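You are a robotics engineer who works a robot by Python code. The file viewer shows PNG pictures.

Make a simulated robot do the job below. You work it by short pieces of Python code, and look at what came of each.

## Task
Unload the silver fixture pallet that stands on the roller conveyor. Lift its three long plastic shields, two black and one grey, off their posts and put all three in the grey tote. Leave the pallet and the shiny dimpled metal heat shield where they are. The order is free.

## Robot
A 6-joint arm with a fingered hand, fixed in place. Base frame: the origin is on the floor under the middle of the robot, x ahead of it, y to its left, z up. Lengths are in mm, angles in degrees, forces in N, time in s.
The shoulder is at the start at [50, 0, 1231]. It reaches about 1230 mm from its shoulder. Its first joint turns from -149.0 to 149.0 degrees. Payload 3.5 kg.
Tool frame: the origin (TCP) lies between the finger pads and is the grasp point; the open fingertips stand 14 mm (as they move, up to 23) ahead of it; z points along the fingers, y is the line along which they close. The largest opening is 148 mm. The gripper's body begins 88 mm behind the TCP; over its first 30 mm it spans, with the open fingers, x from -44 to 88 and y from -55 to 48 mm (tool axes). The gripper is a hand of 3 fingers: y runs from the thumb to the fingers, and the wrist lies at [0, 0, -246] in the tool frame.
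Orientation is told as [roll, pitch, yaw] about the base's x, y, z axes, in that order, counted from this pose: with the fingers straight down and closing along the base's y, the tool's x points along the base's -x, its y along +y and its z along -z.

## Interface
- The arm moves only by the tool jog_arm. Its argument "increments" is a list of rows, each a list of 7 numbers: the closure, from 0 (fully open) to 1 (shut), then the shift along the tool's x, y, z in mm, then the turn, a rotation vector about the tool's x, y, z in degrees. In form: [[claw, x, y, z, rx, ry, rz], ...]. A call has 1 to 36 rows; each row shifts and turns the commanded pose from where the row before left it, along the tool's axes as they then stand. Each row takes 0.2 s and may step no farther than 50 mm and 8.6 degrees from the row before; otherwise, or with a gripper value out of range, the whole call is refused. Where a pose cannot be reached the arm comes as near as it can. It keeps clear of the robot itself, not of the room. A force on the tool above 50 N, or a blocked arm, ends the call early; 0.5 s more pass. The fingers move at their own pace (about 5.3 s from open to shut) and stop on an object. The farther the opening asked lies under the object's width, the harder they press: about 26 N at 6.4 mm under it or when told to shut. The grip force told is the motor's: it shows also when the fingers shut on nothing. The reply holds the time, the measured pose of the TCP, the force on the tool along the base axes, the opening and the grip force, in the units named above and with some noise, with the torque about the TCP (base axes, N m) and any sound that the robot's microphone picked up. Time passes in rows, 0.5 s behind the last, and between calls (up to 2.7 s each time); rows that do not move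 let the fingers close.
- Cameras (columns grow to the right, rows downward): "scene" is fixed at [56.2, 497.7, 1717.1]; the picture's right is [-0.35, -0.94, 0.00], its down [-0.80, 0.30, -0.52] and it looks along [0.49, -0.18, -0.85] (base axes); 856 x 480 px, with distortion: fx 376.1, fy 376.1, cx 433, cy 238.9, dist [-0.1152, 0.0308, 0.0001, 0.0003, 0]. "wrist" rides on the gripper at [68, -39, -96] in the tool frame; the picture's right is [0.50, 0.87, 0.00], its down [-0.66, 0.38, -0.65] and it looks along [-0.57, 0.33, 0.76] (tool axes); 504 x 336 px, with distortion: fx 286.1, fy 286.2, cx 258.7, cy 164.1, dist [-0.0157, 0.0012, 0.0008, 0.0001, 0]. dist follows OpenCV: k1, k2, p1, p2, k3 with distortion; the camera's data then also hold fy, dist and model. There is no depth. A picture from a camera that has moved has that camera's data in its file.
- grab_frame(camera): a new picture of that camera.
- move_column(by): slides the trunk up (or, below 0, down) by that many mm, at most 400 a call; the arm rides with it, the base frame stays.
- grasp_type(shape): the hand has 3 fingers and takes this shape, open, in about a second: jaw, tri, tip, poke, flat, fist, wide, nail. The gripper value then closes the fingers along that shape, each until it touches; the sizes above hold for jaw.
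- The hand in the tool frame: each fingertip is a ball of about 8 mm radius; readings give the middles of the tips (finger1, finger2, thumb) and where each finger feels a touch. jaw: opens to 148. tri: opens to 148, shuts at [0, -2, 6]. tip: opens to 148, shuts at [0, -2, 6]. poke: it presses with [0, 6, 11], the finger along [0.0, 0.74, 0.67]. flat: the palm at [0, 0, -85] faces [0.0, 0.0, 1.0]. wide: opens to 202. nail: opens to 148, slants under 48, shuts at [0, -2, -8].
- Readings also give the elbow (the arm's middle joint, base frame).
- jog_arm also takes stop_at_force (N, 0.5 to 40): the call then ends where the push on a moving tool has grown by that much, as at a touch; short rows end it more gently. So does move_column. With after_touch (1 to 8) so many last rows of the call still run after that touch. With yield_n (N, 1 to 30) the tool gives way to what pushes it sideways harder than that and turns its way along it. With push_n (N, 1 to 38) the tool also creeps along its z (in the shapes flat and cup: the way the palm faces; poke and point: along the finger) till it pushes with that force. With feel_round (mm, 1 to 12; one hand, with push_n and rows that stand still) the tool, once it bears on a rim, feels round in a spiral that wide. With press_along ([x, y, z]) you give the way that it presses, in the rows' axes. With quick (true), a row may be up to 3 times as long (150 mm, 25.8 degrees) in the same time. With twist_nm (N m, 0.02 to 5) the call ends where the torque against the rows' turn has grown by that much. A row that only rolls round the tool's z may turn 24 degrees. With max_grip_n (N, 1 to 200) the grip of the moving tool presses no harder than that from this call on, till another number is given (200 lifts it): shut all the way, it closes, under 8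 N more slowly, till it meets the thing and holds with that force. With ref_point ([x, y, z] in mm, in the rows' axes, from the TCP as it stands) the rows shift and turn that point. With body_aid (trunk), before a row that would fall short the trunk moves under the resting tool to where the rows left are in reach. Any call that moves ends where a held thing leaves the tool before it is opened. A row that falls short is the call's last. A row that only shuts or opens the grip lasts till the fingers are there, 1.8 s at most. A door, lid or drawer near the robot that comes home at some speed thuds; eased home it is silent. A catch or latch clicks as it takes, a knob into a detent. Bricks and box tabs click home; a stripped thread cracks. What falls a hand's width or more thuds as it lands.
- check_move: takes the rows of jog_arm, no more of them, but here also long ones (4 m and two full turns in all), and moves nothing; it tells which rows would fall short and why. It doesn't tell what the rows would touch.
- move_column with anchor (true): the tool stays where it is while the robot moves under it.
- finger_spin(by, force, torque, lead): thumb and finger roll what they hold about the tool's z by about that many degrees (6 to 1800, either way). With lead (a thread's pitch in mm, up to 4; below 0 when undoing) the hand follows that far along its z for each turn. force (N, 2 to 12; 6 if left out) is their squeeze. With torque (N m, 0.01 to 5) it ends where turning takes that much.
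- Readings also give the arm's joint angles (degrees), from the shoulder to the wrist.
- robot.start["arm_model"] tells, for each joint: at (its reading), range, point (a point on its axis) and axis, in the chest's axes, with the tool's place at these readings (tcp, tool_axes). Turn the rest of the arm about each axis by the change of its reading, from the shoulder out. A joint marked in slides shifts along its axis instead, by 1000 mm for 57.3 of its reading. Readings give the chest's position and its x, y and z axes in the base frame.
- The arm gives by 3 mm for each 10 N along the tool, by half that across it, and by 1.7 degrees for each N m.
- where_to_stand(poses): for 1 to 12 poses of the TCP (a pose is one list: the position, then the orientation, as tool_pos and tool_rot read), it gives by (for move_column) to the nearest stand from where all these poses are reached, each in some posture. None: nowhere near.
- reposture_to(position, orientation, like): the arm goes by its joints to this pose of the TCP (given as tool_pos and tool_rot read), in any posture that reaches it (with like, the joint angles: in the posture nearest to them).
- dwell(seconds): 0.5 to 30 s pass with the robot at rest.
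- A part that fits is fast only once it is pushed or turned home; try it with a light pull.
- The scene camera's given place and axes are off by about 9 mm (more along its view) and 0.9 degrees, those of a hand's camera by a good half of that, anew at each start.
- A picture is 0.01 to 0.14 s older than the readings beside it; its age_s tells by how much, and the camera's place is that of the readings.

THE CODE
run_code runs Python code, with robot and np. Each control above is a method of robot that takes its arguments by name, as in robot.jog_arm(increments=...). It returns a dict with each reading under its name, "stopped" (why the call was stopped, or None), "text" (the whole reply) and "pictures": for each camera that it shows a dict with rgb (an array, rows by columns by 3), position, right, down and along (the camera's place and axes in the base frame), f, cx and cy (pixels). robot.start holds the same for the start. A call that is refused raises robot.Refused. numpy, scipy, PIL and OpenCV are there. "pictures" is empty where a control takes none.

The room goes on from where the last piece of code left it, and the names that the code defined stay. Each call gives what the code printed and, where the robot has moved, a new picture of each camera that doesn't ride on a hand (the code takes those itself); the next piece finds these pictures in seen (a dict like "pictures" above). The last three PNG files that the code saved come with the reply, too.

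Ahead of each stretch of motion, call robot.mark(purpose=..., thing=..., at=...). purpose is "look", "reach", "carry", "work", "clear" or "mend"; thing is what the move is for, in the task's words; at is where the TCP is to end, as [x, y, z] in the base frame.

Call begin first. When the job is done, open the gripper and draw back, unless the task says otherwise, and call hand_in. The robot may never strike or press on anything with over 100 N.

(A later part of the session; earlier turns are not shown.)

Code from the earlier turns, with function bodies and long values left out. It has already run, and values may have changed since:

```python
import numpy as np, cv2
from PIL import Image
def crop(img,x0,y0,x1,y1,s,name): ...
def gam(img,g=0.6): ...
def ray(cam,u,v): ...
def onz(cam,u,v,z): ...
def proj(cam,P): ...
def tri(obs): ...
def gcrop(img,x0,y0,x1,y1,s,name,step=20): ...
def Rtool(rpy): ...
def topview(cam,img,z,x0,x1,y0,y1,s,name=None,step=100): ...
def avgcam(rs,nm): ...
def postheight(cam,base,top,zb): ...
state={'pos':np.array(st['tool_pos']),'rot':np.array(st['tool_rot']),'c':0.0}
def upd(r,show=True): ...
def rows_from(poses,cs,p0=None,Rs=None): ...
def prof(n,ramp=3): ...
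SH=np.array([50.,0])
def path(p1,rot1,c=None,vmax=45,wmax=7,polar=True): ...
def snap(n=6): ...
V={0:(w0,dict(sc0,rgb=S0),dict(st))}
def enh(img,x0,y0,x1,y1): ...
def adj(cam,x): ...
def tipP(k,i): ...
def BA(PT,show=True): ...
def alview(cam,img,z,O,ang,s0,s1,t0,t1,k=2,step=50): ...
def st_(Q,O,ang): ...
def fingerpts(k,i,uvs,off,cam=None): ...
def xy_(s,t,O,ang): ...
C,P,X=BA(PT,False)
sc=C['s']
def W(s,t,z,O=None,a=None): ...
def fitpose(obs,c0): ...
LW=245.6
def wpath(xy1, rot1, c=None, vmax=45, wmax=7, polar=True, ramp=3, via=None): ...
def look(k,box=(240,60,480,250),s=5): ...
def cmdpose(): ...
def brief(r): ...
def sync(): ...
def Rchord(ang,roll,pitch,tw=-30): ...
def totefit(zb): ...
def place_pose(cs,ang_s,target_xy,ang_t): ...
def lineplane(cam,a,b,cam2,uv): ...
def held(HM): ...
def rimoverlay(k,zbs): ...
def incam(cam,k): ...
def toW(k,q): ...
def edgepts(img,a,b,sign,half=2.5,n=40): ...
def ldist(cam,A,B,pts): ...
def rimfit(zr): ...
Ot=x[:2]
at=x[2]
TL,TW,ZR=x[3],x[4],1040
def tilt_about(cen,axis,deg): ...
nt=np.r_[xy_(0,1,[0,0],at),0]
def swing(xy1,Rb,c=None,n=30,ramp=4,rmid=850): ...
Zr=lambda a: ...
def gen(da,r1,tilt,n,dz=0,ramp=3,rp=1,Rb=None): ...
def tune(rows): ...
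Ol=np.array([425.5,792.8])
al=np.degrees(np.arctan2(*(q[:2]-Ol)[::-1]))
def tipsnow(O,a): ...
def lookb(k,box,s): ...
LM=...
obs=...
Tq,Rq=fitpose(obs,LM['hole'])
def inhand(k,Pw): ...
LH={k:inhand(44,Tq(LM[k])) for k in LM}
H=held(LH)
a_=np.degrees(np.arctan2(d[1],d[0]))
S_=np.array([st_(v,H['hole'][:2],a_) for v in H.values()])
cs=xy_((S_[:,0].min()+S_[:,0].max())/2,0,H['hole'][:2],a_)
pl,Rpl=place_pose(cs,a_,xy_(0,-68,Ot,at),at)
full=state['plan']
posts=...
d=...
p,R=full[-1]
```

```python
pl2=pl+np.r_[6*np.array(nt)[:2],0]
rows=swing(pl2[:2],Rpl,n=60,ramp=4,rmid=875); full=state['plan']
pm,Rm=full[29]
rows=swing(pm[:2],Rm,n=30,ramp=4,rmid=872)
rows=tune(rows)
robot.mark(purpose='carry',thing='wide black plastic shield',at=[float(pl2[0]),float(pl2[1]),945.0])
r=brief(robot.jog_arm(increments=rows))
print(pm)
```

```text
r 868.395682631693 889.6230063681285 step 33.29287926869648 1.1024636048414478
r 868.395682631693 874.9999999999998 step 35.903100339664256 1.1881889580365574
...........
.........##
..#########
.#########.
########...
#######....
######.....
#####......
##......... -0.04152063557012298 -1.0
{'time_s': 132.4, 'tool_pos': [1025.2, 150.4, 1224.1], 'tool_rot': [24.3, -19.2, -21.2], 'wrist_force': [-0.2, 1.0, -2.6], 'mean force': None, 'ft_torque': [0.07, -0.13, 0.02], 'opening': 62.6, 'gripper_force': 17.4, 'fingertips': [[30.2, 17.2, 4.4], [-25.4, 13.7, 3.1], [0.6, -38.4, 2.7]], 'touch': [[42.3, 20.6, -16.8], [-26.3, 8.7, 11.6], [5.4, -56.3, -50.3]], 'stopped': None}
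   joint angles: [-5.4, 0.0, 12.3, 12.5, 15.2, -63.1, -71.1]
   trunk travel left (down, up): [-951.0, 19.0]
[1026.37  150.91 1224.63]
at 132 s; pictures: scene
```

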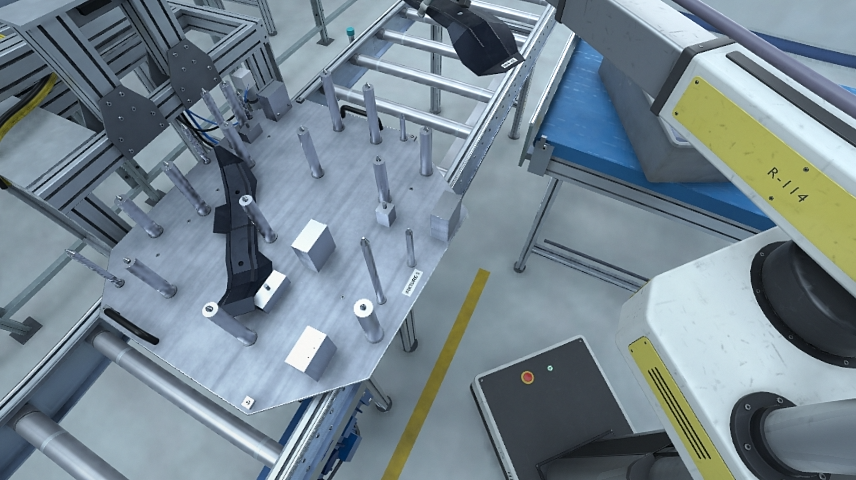

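```python
look(46,(160,100,400,380),4)
sync()
rows=swing(pl2[:2],Rpl,n=30,ramp=4,rmid=882)
rows=tune(rows)
r=brief(robot.jog_arm(increments=rows))
if np.linalg.norm(np.array(r['tool_pos'])[:2]-pl2[:2])>8 and r['opening']>50:
    sync(); rows=wpath(pl2[:2],Rpl,vmax=36,ramp=4)
    if len(rows)>10: rows=tune(rows)
    r=brief(robot.jog_arm(increments=rows))
print(pl2)
look(47,(540,0,856,240),4)
```

```text
r 875.6140405742321 889.6230063681285 step 35.85859491112277 1.1909584375619495
...........
...........
....#######
..########.
.########..
########...
########...
######.....
####....... 0.8262348040623237 -0.5
{'time_s': 139.0, 'tool_pos': [728.3, -694.3, 1225.0], 'tool_rot': [23.8, -19.2, -51.9], 'wrist_force': [0.2, 1.0, -2.9], 'mean force': None, 'ft_torque': [0.03, -0.16, 0.01], 'opening': 61.9, 'gripper_force': 17.6, 'fingertips': [[30.2, 17.2, 4.4], [-25.8, 14.5, 3.8], [0.6, -38.4, 2.7]], 'touch': [[42.9, 20.9, -16.7], [-25.3, 10.5, 13.5], [3.6, -56.2, -50.0]], 'stopped': None}
   joint angles: [51.5, 0.0, 12.8, 13.0, 25.1, -72.3, -97.7]
   trunk travel left (down, up): [-951.0, 19.0]
[ 728.29 -692.98 1224.63]
at 139 s; pictures: scene, a.png, b.png
```

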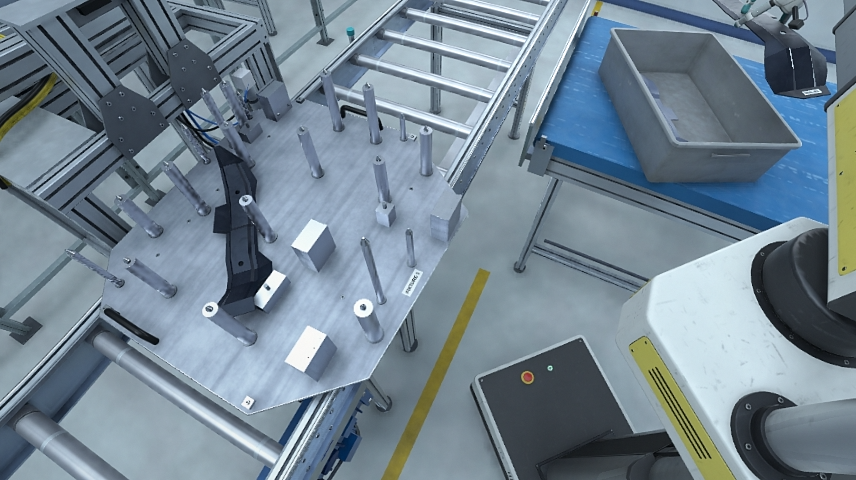

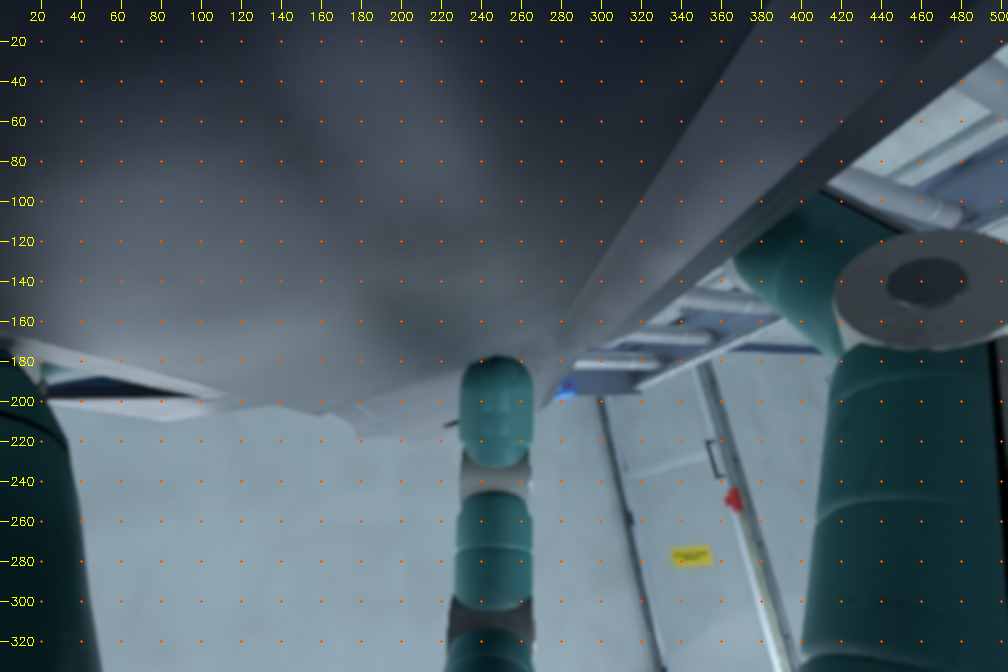

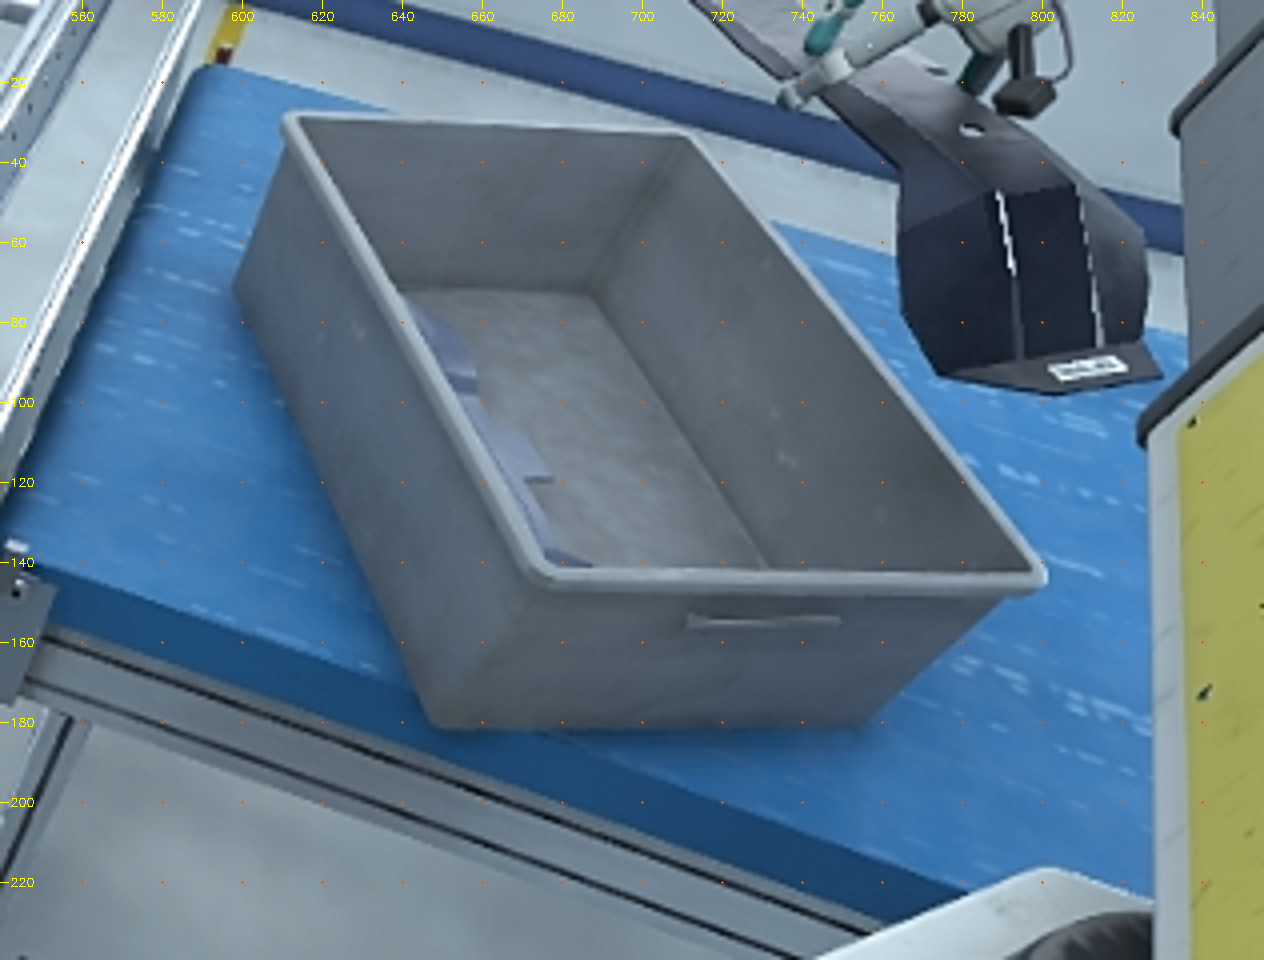

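```python
def ovl(k,box,s,name,M,g=1.0,cam=None,img=None):
    img=V[k][1]['rgb'] if img is None else img; cam=sc if cam is None else cam
    im=(255*(img/255.)**g).astype(np.uint8)
    gcrop(im,*box,s,name,20); im=np.array(Image.open(name))
    for n,v in M.items():
        u=proj(cam,v)[0]; X=int((u[0]-box[0]+.5)*s);Y=int((u[1]-box[1]+.5)*s)
        if abs(X)<5000 and abs(Y)<5000:
            cv2.circle(im,(X,Y),3,(0,255,0),1); cv2.putText(im,n,(X+4,Y-4),0,.4,(0,255,0),1)
    Image.fromarray(im).save(name)
ovl(47,(700,0,856,120),8,'a.png',{n:toW(47,v) for n,v in LH.items()},0.7)
ovl(46,(400,0,540,90),9,'b.png',{n:toW(46,v) for n,v in LH.items()},0.7)
ovl(45,(90,210,310,360),6,'c.png',{n:toW(45,v) for n,v in LH.items()},0.6)
```

```text
at 139 s; pictures: a.png, b.png, c.png
```

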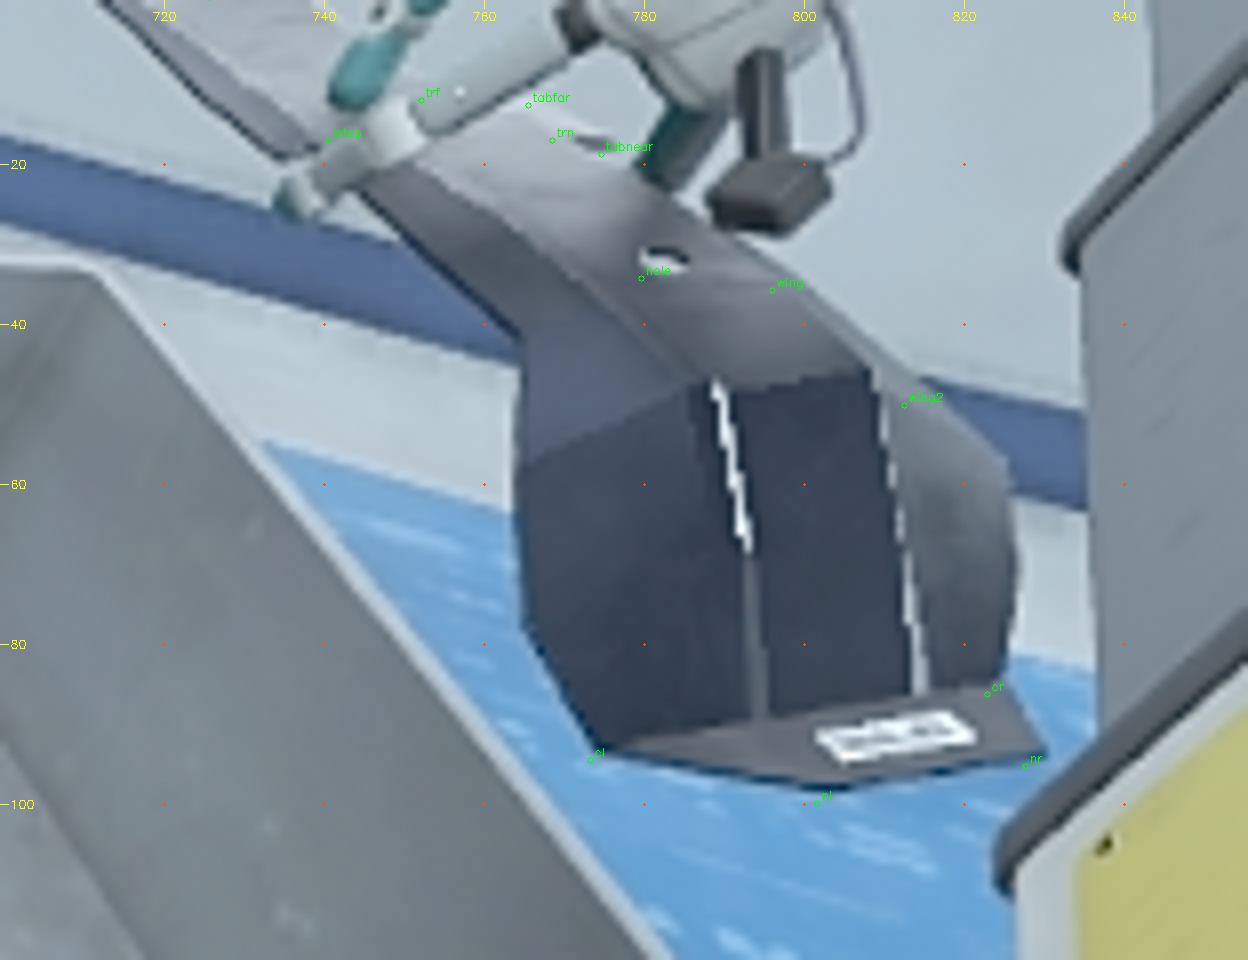

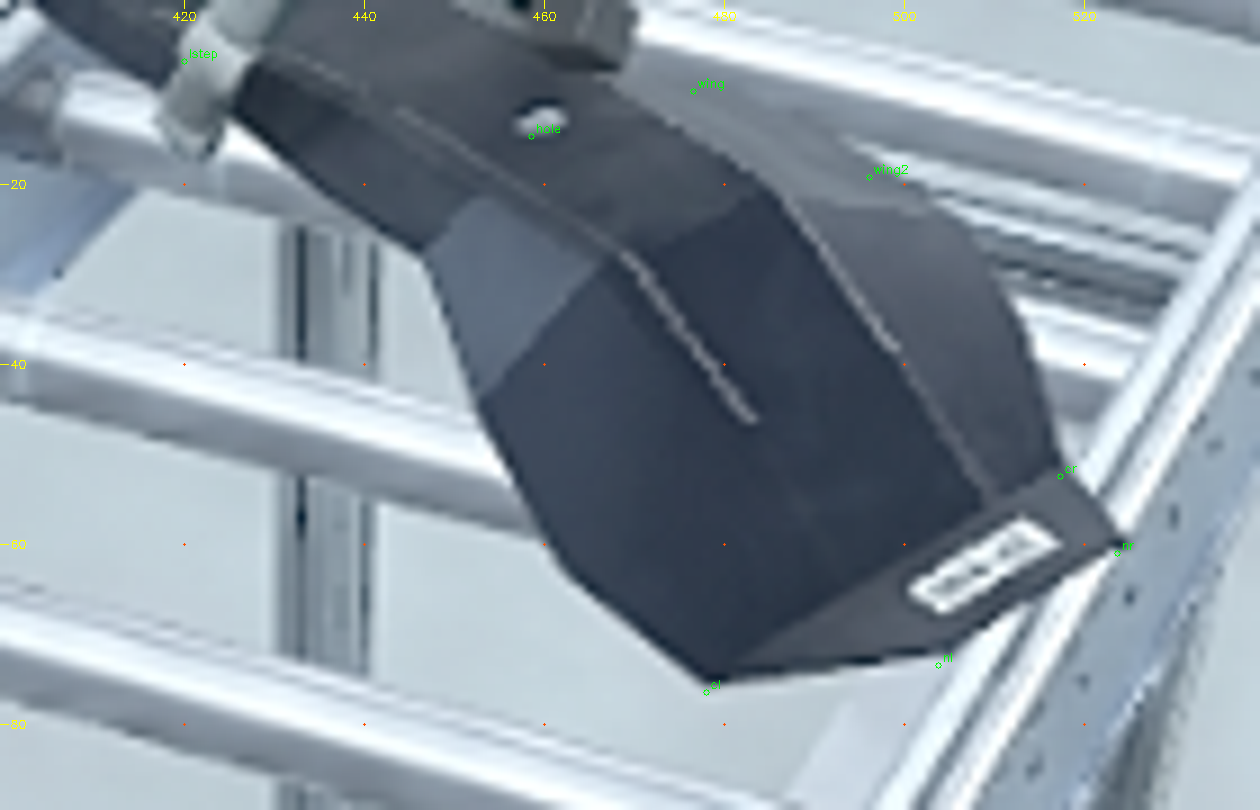

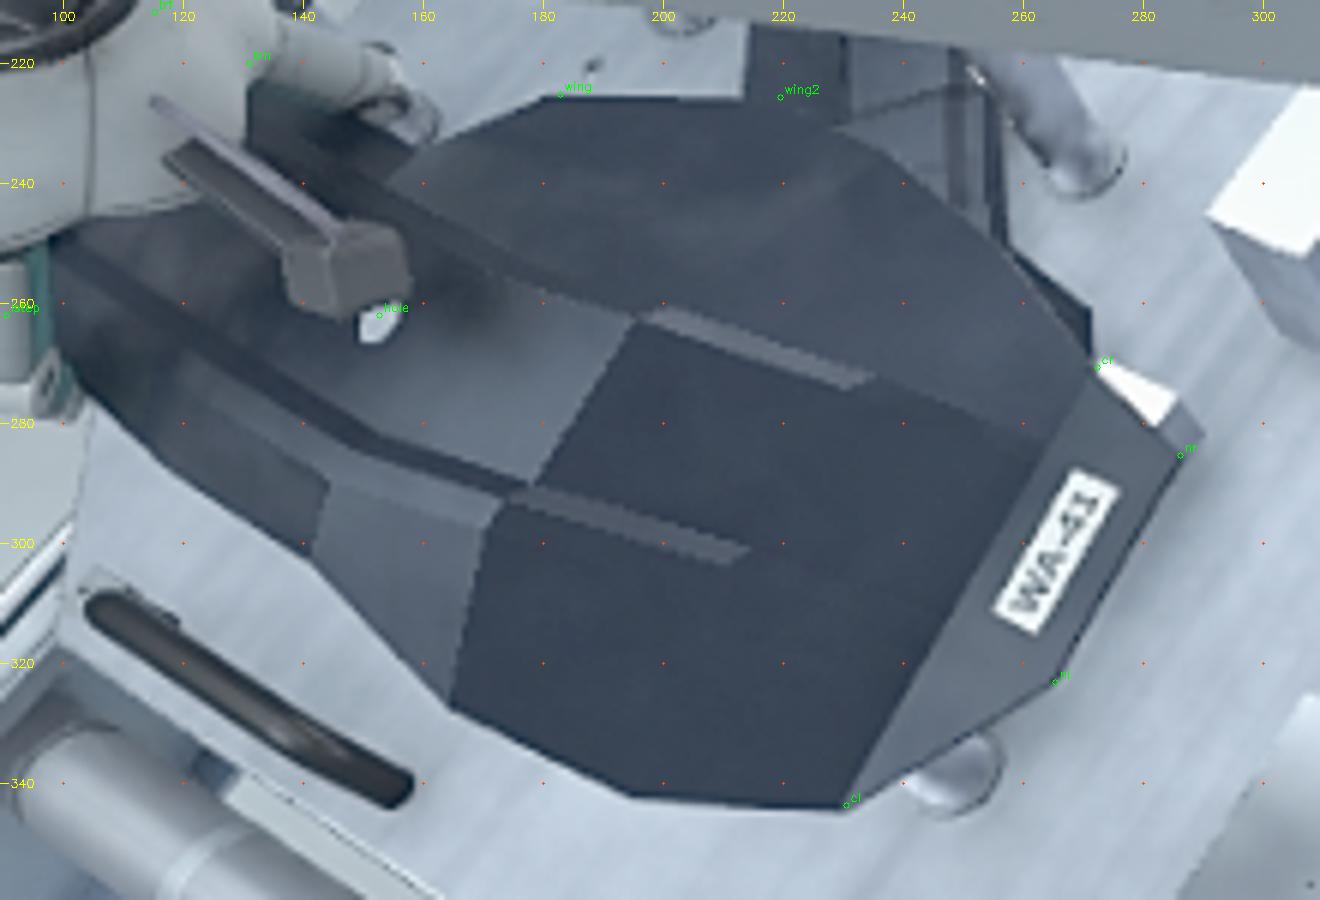

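```python
px=lambda k,X,Y:{47:(700+X/8-.5,Y/8-.5),46:(400+X/9-.5,Y/9-.5),45:(90+X/6-.5,210+Y/6-.5)}[k]
ob={'hole':{47:(664,260),46:(541,120),45:(380,318)},
'nr':{47:(1047,752),46:(1128,543),45:(1184,457)},
'nl':{47:(835,789),46:(945,650),45:(1056,684)},
'cl':{47:(597,751),46:(708,681),45:(845,808)},
'cr':{47:(1003,681),46:(1063,463),45:(1094,365)},
'lw1':{47:(524,631),46:(566,574),45:(632,796)},
'lw2':{47:(515,470),46:(479,410),45:(451,709)},
'lw3':{47:(521,336),46:(425,259),45:(312,560)},
'rw':{47:(1006,460),46:(953,216),45:(888,155)},
'k1':{47:(872,368),46:(765,188),45:(640,316)}}
TH={}
for n,o in ob.items():
    q,e=tri([(incam(sc,k),*px(k,*uv)) for k,uv in o.items()]); TH[n]=q
    print(n,q,e,st_(toW(47,q),Ot,at).round(0), st_(toW(47,LH[n]),Ot,at).round(0) if n in LH else '')
# tote corners check
im=V[47][1]['rgb']
M={f'{a}{b}':np.r_[xy_(a*TL/2,b*TW/2,Ot,at),1042] for a in(-1,1) for b in(-1,1)}
M.update({f'f{a}{b}':np.r_[xy_(a*TL/2,b*TW/2,Ot,at),880] for a in(-1,1) for b in(-1,1)})
ovl(47,(590,10,820,190),5,'a.png',M,0.8)
```

```text
hole [ 78.6 -48.1 -83.8] [1.8, 0.1, 1.8] [-103.  -62. 1253.] [ -98.  -63. 1246.]
nr [ 190.6 -202.1 -127.4] [1.5, 0.7, 0.9] [-273. -138. 1195.] [-269. -140. 1189.]
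nl [ 228.5 -155.8 -107.5] [0.9, 0.2, 1.0] [-275.  -77. 1183.] [-272.  -78. 1177.]
cl [ 231.4 -105.6  -70.4] [0.8, 0.5, 1.1] [-240.  -27. 1169.] [-239.  -28. 1166.]
cr [ 155.8 -195.7 -111. ] [0.4, 0.5, 0.7] [-236. -149. 1195.] [-234. -150. 1189.]
lw1 [209.3 -64.8 -67.2] [1.1, 0.3, 0.8] [-205.   -4. 1190.] 
lw2 [174.1 -34.1 -75.3] [1.4, 0.4, 1.4] [-169.    2. 1220.] 
lw3 [128.9 -18.4 -73.9] [1.7, 0.6, 1.1] [-126.   -9. 1239.] 
rw [  82.7 -167.8 -108. ] [1.1, 3.3, 2.3] [-166. -163. 1227.] 
k1 [ 110.   -98.  -118.7] [1.1, 1.4, 1.6] [-164.  -93. 1254.]
at 139 s; pictures: a.png
```

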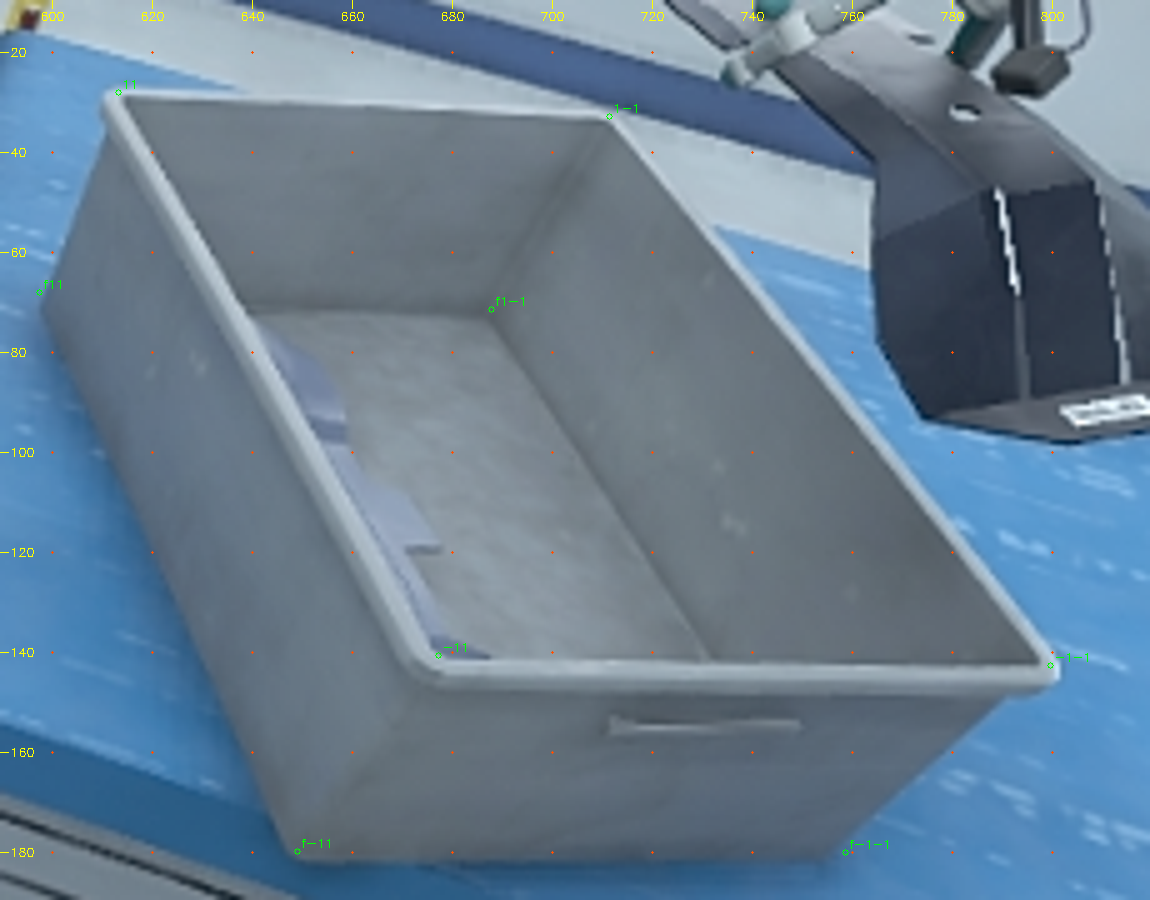

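```python
r=brief(robot.move_column(by=-110))
look(48,(540,0,856,240),4)
M={n:toW(48,v) for n,v in LH.items() if n in('tip','fh','nl','nr','cl','lbend','tabfar')}
M.update({f'{a}{b}':np.r_[xy_(a*TL/2,b*TW/2,Ot,at),1042] for a in(-1,1) for b in(-1,1)})
ovl(48,(660,0,820,160),7,'b.png',M,0.8)
for n in('tip','nl','nr','cl'): print(n,st_(M[n],Ot,at).round(0))
```

```text
{'time_s': 140.8, 'tool_pos': [727.7, -694.8, 1113.9], 'tool_rot': [24.0, -19.3, -52.0], 'wrist_force': [-1.0, -0.5, -2.5], 'mean force': None, 'ft_torque': [0.01, -0.2, 0.02], 'opening': 62.9, 'gripper_force': 17.1, 'fingertips': [[30.2, 17.2, 4.4], [-25.8, 14.5, 3.8], [0.7, -40.1, 4.8]], 'touch': [[42.4, 21.1, -16.7], [-25.5, 10.2, 12.8], [3.9, -56.1, -48.7]], 'stopped': None}
   joint angles: [51.5, 0.0, 12.8, 13.0, 25.1, -72.3, -97.7]
   trunk travel left (down, up): [-841.0, 129.0]
tip [ 272. -105. 1063.]
nl [-273.  -78. 1065.]
nr [-270. -140. 1077.]
cl [-239.  -28. 1054.]
at 141 s; pictures: scene, a.png, b.png
```

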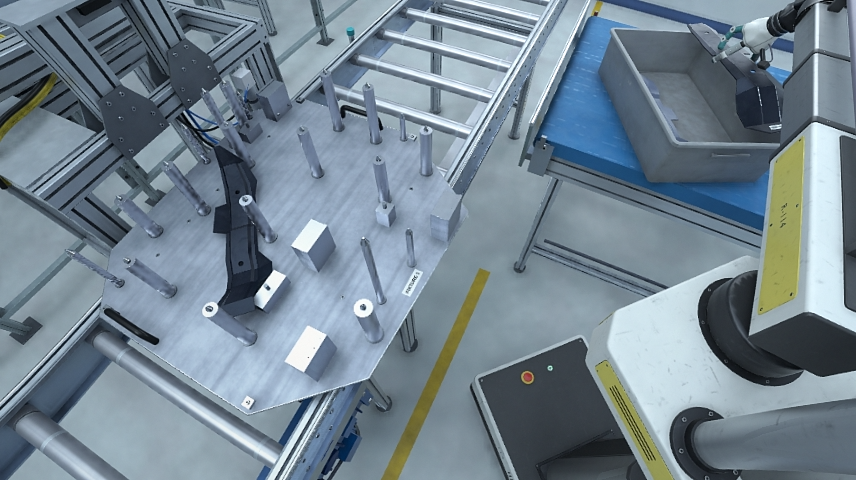

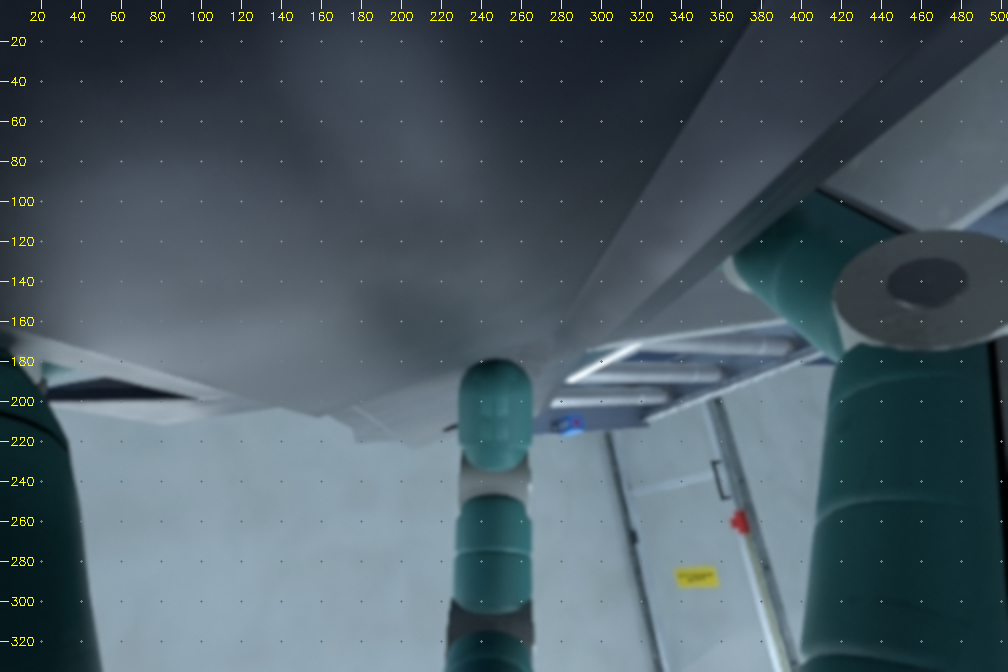

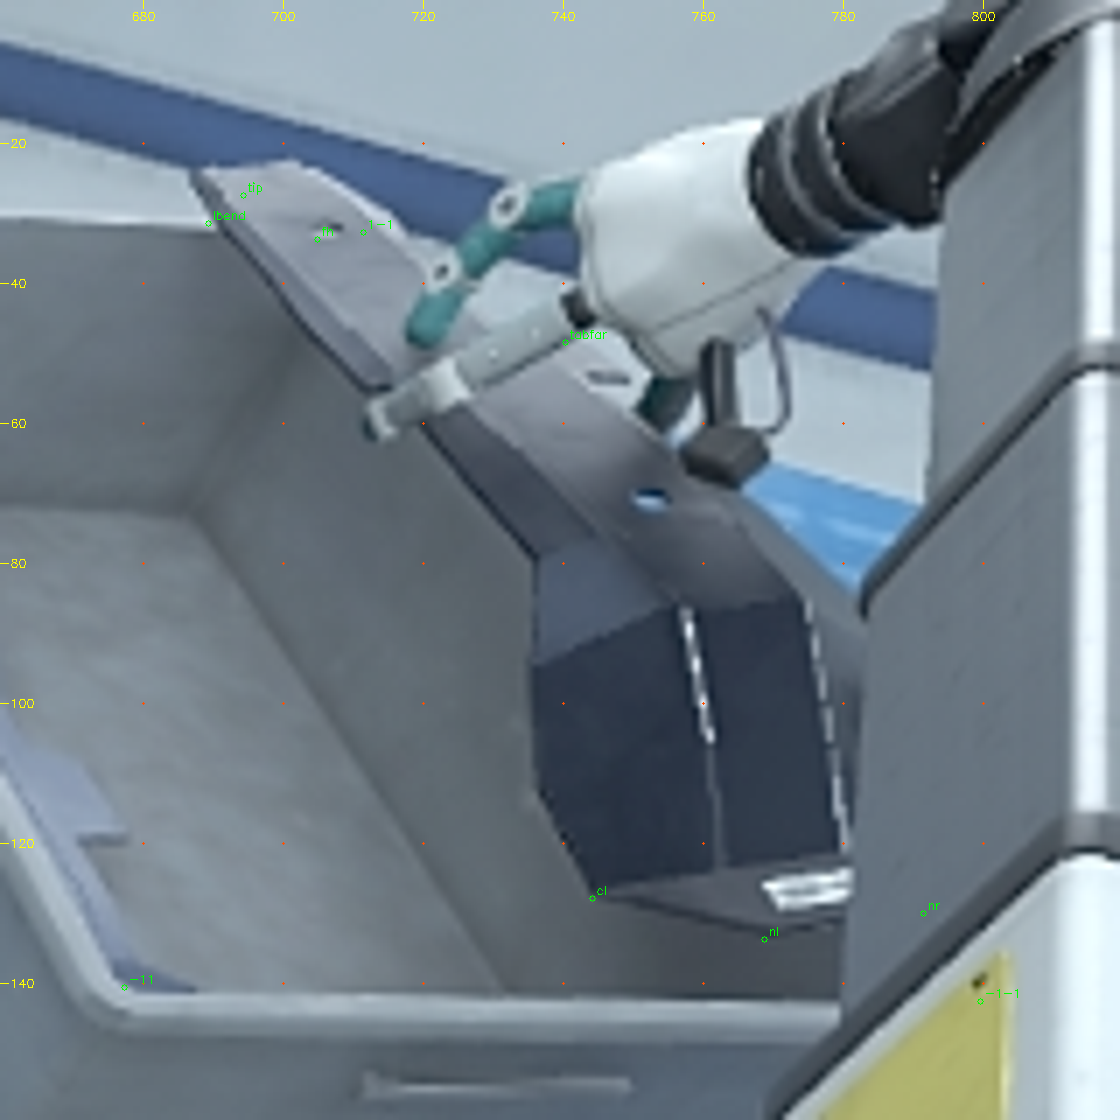

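```python
r=brief(robot.move_column(by=-48,stop_at_force=3))
look(49,(540,0,856,240),4)
M={n:toW(49,v) for n,v in LH.items() if n in('tip','fh','nl','nr','cl','lbend','tabfar')}
M.update({f'{a}{b}':np.r_[xy_(a*TL/2,b*TW/2,Ot,at),1042] for a in(-1,1) for b in(-1,1)})
ovl(49,(660,0,820,160),7,'b.png',M,0.8)
for n in('tip','nl','nr','cl'): print(n,st_(M[n],Ot,at).round(0))
```

```text
{'time_s': 143.6, 'tool_pos': [729.5, -695.2, 1086.4], 'tool_rot': [25.0, -20.8, -52.4], 'wrist_force': [-1.1, -0.2, -0.9], 'mean force': None, 'ft_torque': [-0.15, -0.54, -0.04], 'opening': 63.2, 'gripper_force': 16.7, 'fingertips': [[31.3, 15.6, 4.6], [-26.0, 15.0, 2.9], [-0.4, -38.8, 3.2]], 'touch': [[43.2, 19.7, -15.4], [-27.1, 10.4, 11.5], [3.7, -56.9, -50.3]], 'stopped': 'the force on the tool changed by as much as was asked; the commanded pose is now the measured one'}
   joint angles: [51.7, 0.0, 12.7, 12.8, 26.3, -71.0, -98.4]
   trunk travel left (down, up): [-809.0, 161.0]
   stopped: the force on the tool changed by as much as was asked; the commanded pose is now the measured one
tip [ 276. -105. 1044.]
nl [-269.  -78. 1028.]
nr [-267. -140. 1040.]
cl [-235.  -28. 1018.]
at 144 s; pictures: scene, a.png, b.png
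```

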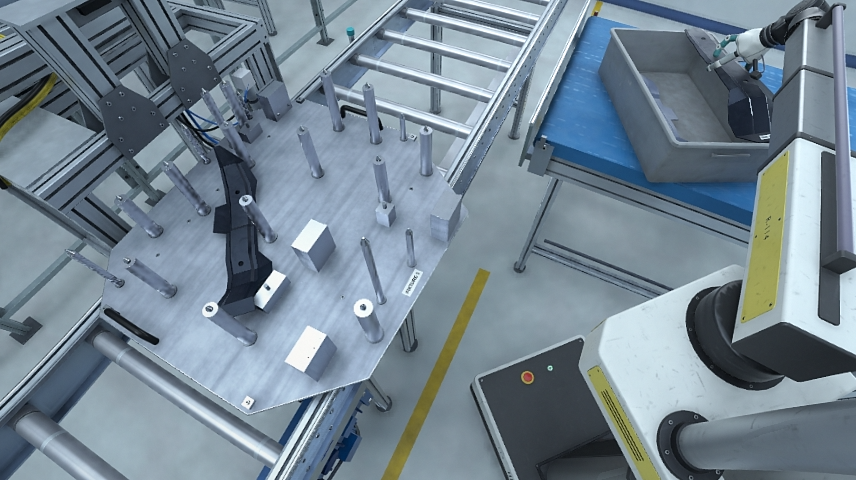

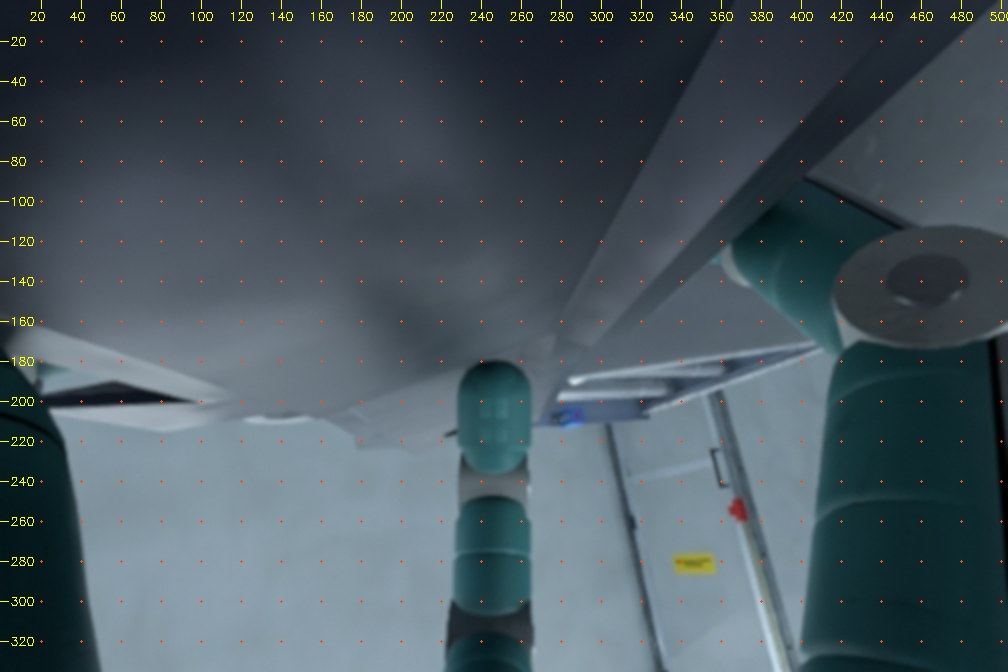

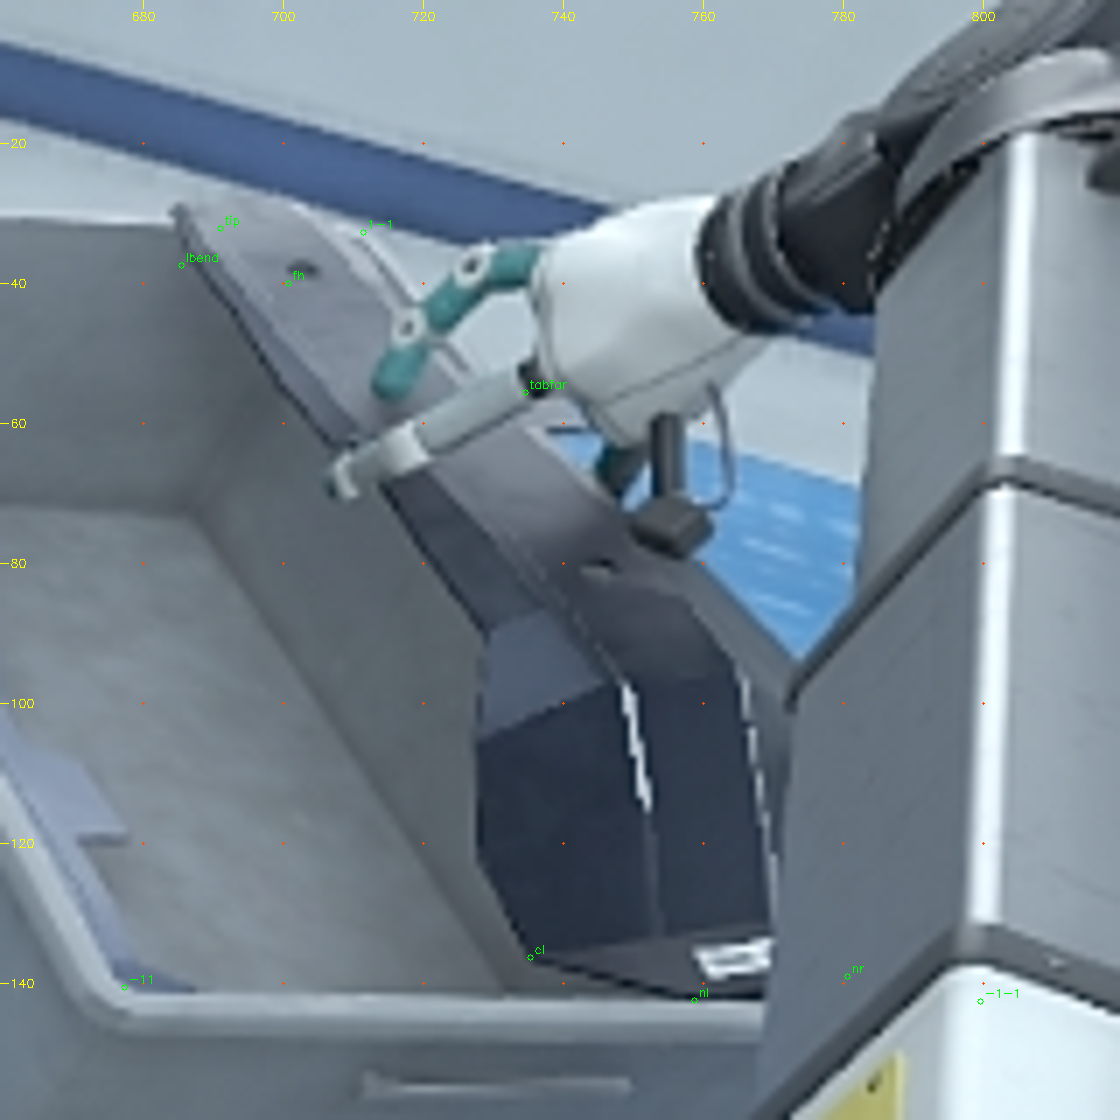

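```python
sync(); print(state['pos'],state['rot'], (state['pos']-LW*Rtool(state['rot'])[:,2]))
H_=held(LH)
for n in('tip','nl','nr','cl'): print(n,st_(H_[n],Ot,at).round(1))
es=np.array([np.cos(np.radians(at)),np.sin(np.radians(at))])
rows=wpath(state['pos'][:2]-11*es,state['rot'],vmax=3,ramp=0,polar=False)
print(len(rows))
r=brief(robot.jog_arm(increments=rows,stop_at_force=3))
look(50,(540,0,856,240),4)
M={n:toW(50,v) for n,v in LH.items() if n in('tip','fh','nl','nr','cl','lbend','tabfar')}
M.update({f'{a}{b}':np.r_[xy_(a*TL/2,b*TW/2,Ot,at),1042] for a in(-1,1) for b in(-1,1)})
ovl(50,(660,0,820,160),7,'b.png',M,0.8)
for n in('tip','nl','nr','cl'): print(n,st_(M[n],Ot,at).round(0))
```

```text
[ 729.12 -693.73 1085.34] [ 24.72 -20.38 -52.27] [ 600.35 -695.13 1294.47]
tip [ 274.6 -103.7 1040.3]
nl [-270.5  -76.7 1029.7]
nr [-267.9 -139.  1041.8]
cl [-236.4  -26.8 1019.4]
4
{'time_s': 144.9, 'tool_pos': [717.6, -691.9, 1086.7], 'tool_rot': [24.6, -20.1, -52.1], 'wrist_force': [0.5, -0.2, -2.7], 'mean force': None, 'ft_torque': [0.0, -0.16, 0.05], 'opening': 63.1, 'gripper_force': 16.6, 'fingertips': [[30.4, 17.1, 5.0], [-25.7, 13.6, 4.2], [-0.4, -38.8, 3.2]], 'touch': [[42.6, 20.7, -16.9], [-27.6, 9.0, 12.9], [3.5, -57.2, -49.6]], 'stopped': None}
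   joint angles: [52.1, 0.0, 12.5, 12.6, 26.0, -71.7, -98.5]
   trunk travel left (down, up): [-809.0, 161.0]
tip [ 263. -105. 1040.]
nl [-282.  -79. 1032.]
nr [-279. -141. 1045.]
cl [-248.  -29. 1022.]
at 145 s; pictures: scene, a.png, b.png
```

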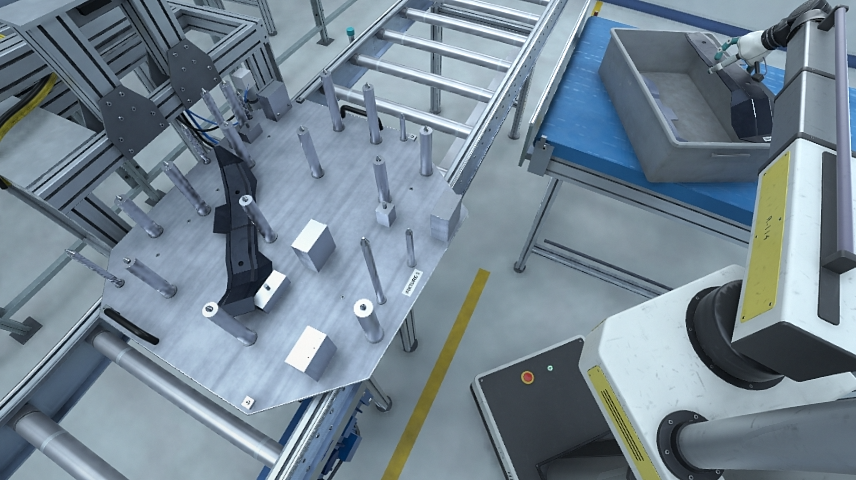

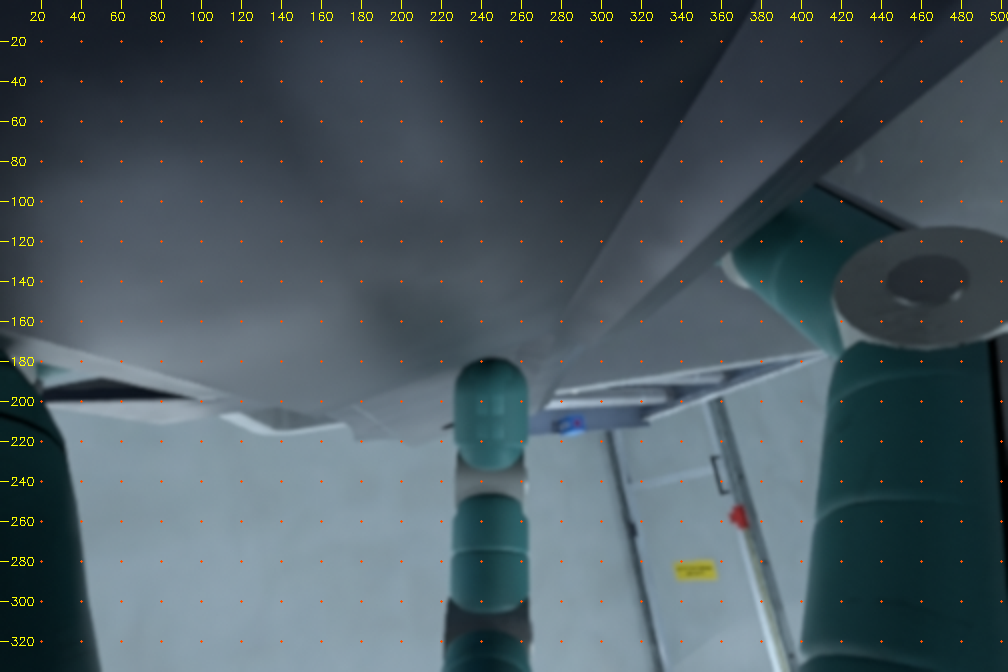

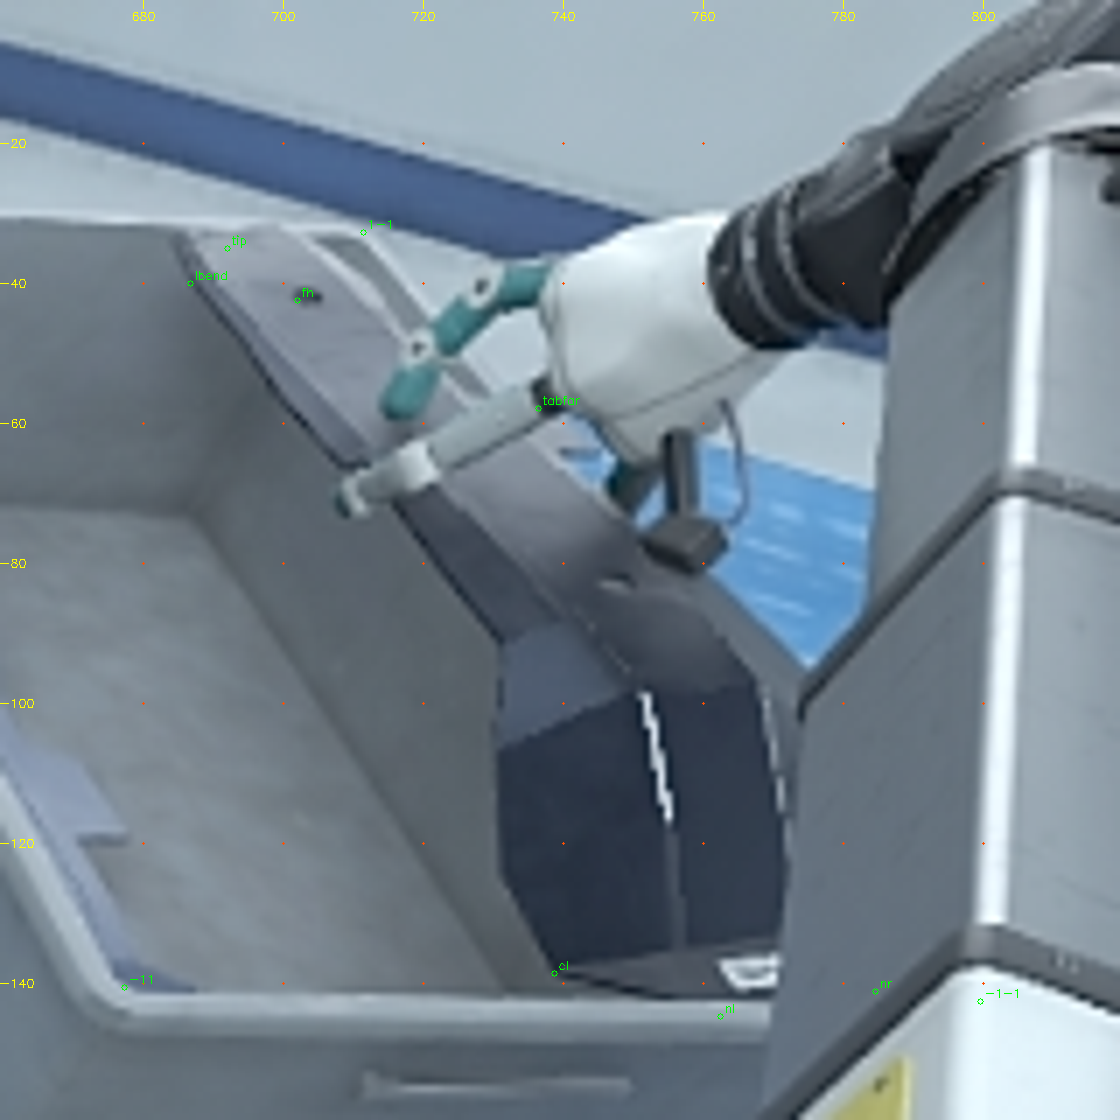

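```python
r=brief(robot.move_column(by=-150,stop_at_force=3))
look(51,(540,0,856,240),4)
M={n:toW(51,v) for n,v in LH.items() if n in('tip','fh','nl','nr','cl','lbend','tabfar')}
M.update({f'{a}{b}':np.r_[xy_(a*TL/2,b*TW/2,Ot,at),1042] for a in(-1,1) for b in(-1,1)})
ovl(51,(600,0,820,180),6,'b.png',M,0.8)
for n in('tip','nl','nr','cl'): print(n,st_(M[n],Ot,at).round(0))
```

```text
{'time_s': 154.5, 'tool_pos': [718.6, -692.3, 939.3], 'tool_rot': [24.4, -19.8, -52.1], 'wrist_force': [0.7, -0.9, -2.6], 'mean force': None, 'ft_torque': [0.02, -0.06, 0.04], 'opening': 62.1, 'gripper_force': 17.3, 'fingertips': [[29.7, 17.8, 2.9], [-21.2, 13.6, 2.0], [0.6, -39.2, 4.4]], 'touch': [[42.6, 21.9, -18.3], [-21.8, 7.7, 10.5], [4.6, -56.3, -50.2]], 'stopped': 'the force on the tool changed by as much as was asked; the commanded pose is now the measured one'}
   joint angles: [52.1, 0.0, 12.5, 12.7, 25.8, -72.0, -98.5]
   trunk travel left (down, up): [-663.0, 307.0]
   stopped: the force on the tool changed by as much as was asked; the commanded pose is now the measured one
tip [ 264. -105.  891.]
nl [-281.  -79.  887.]
nr [-279. -141.  899.]
cl [-248.  -29.  876.]
at 155 s; pictures: scene, a.png, b.png
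```

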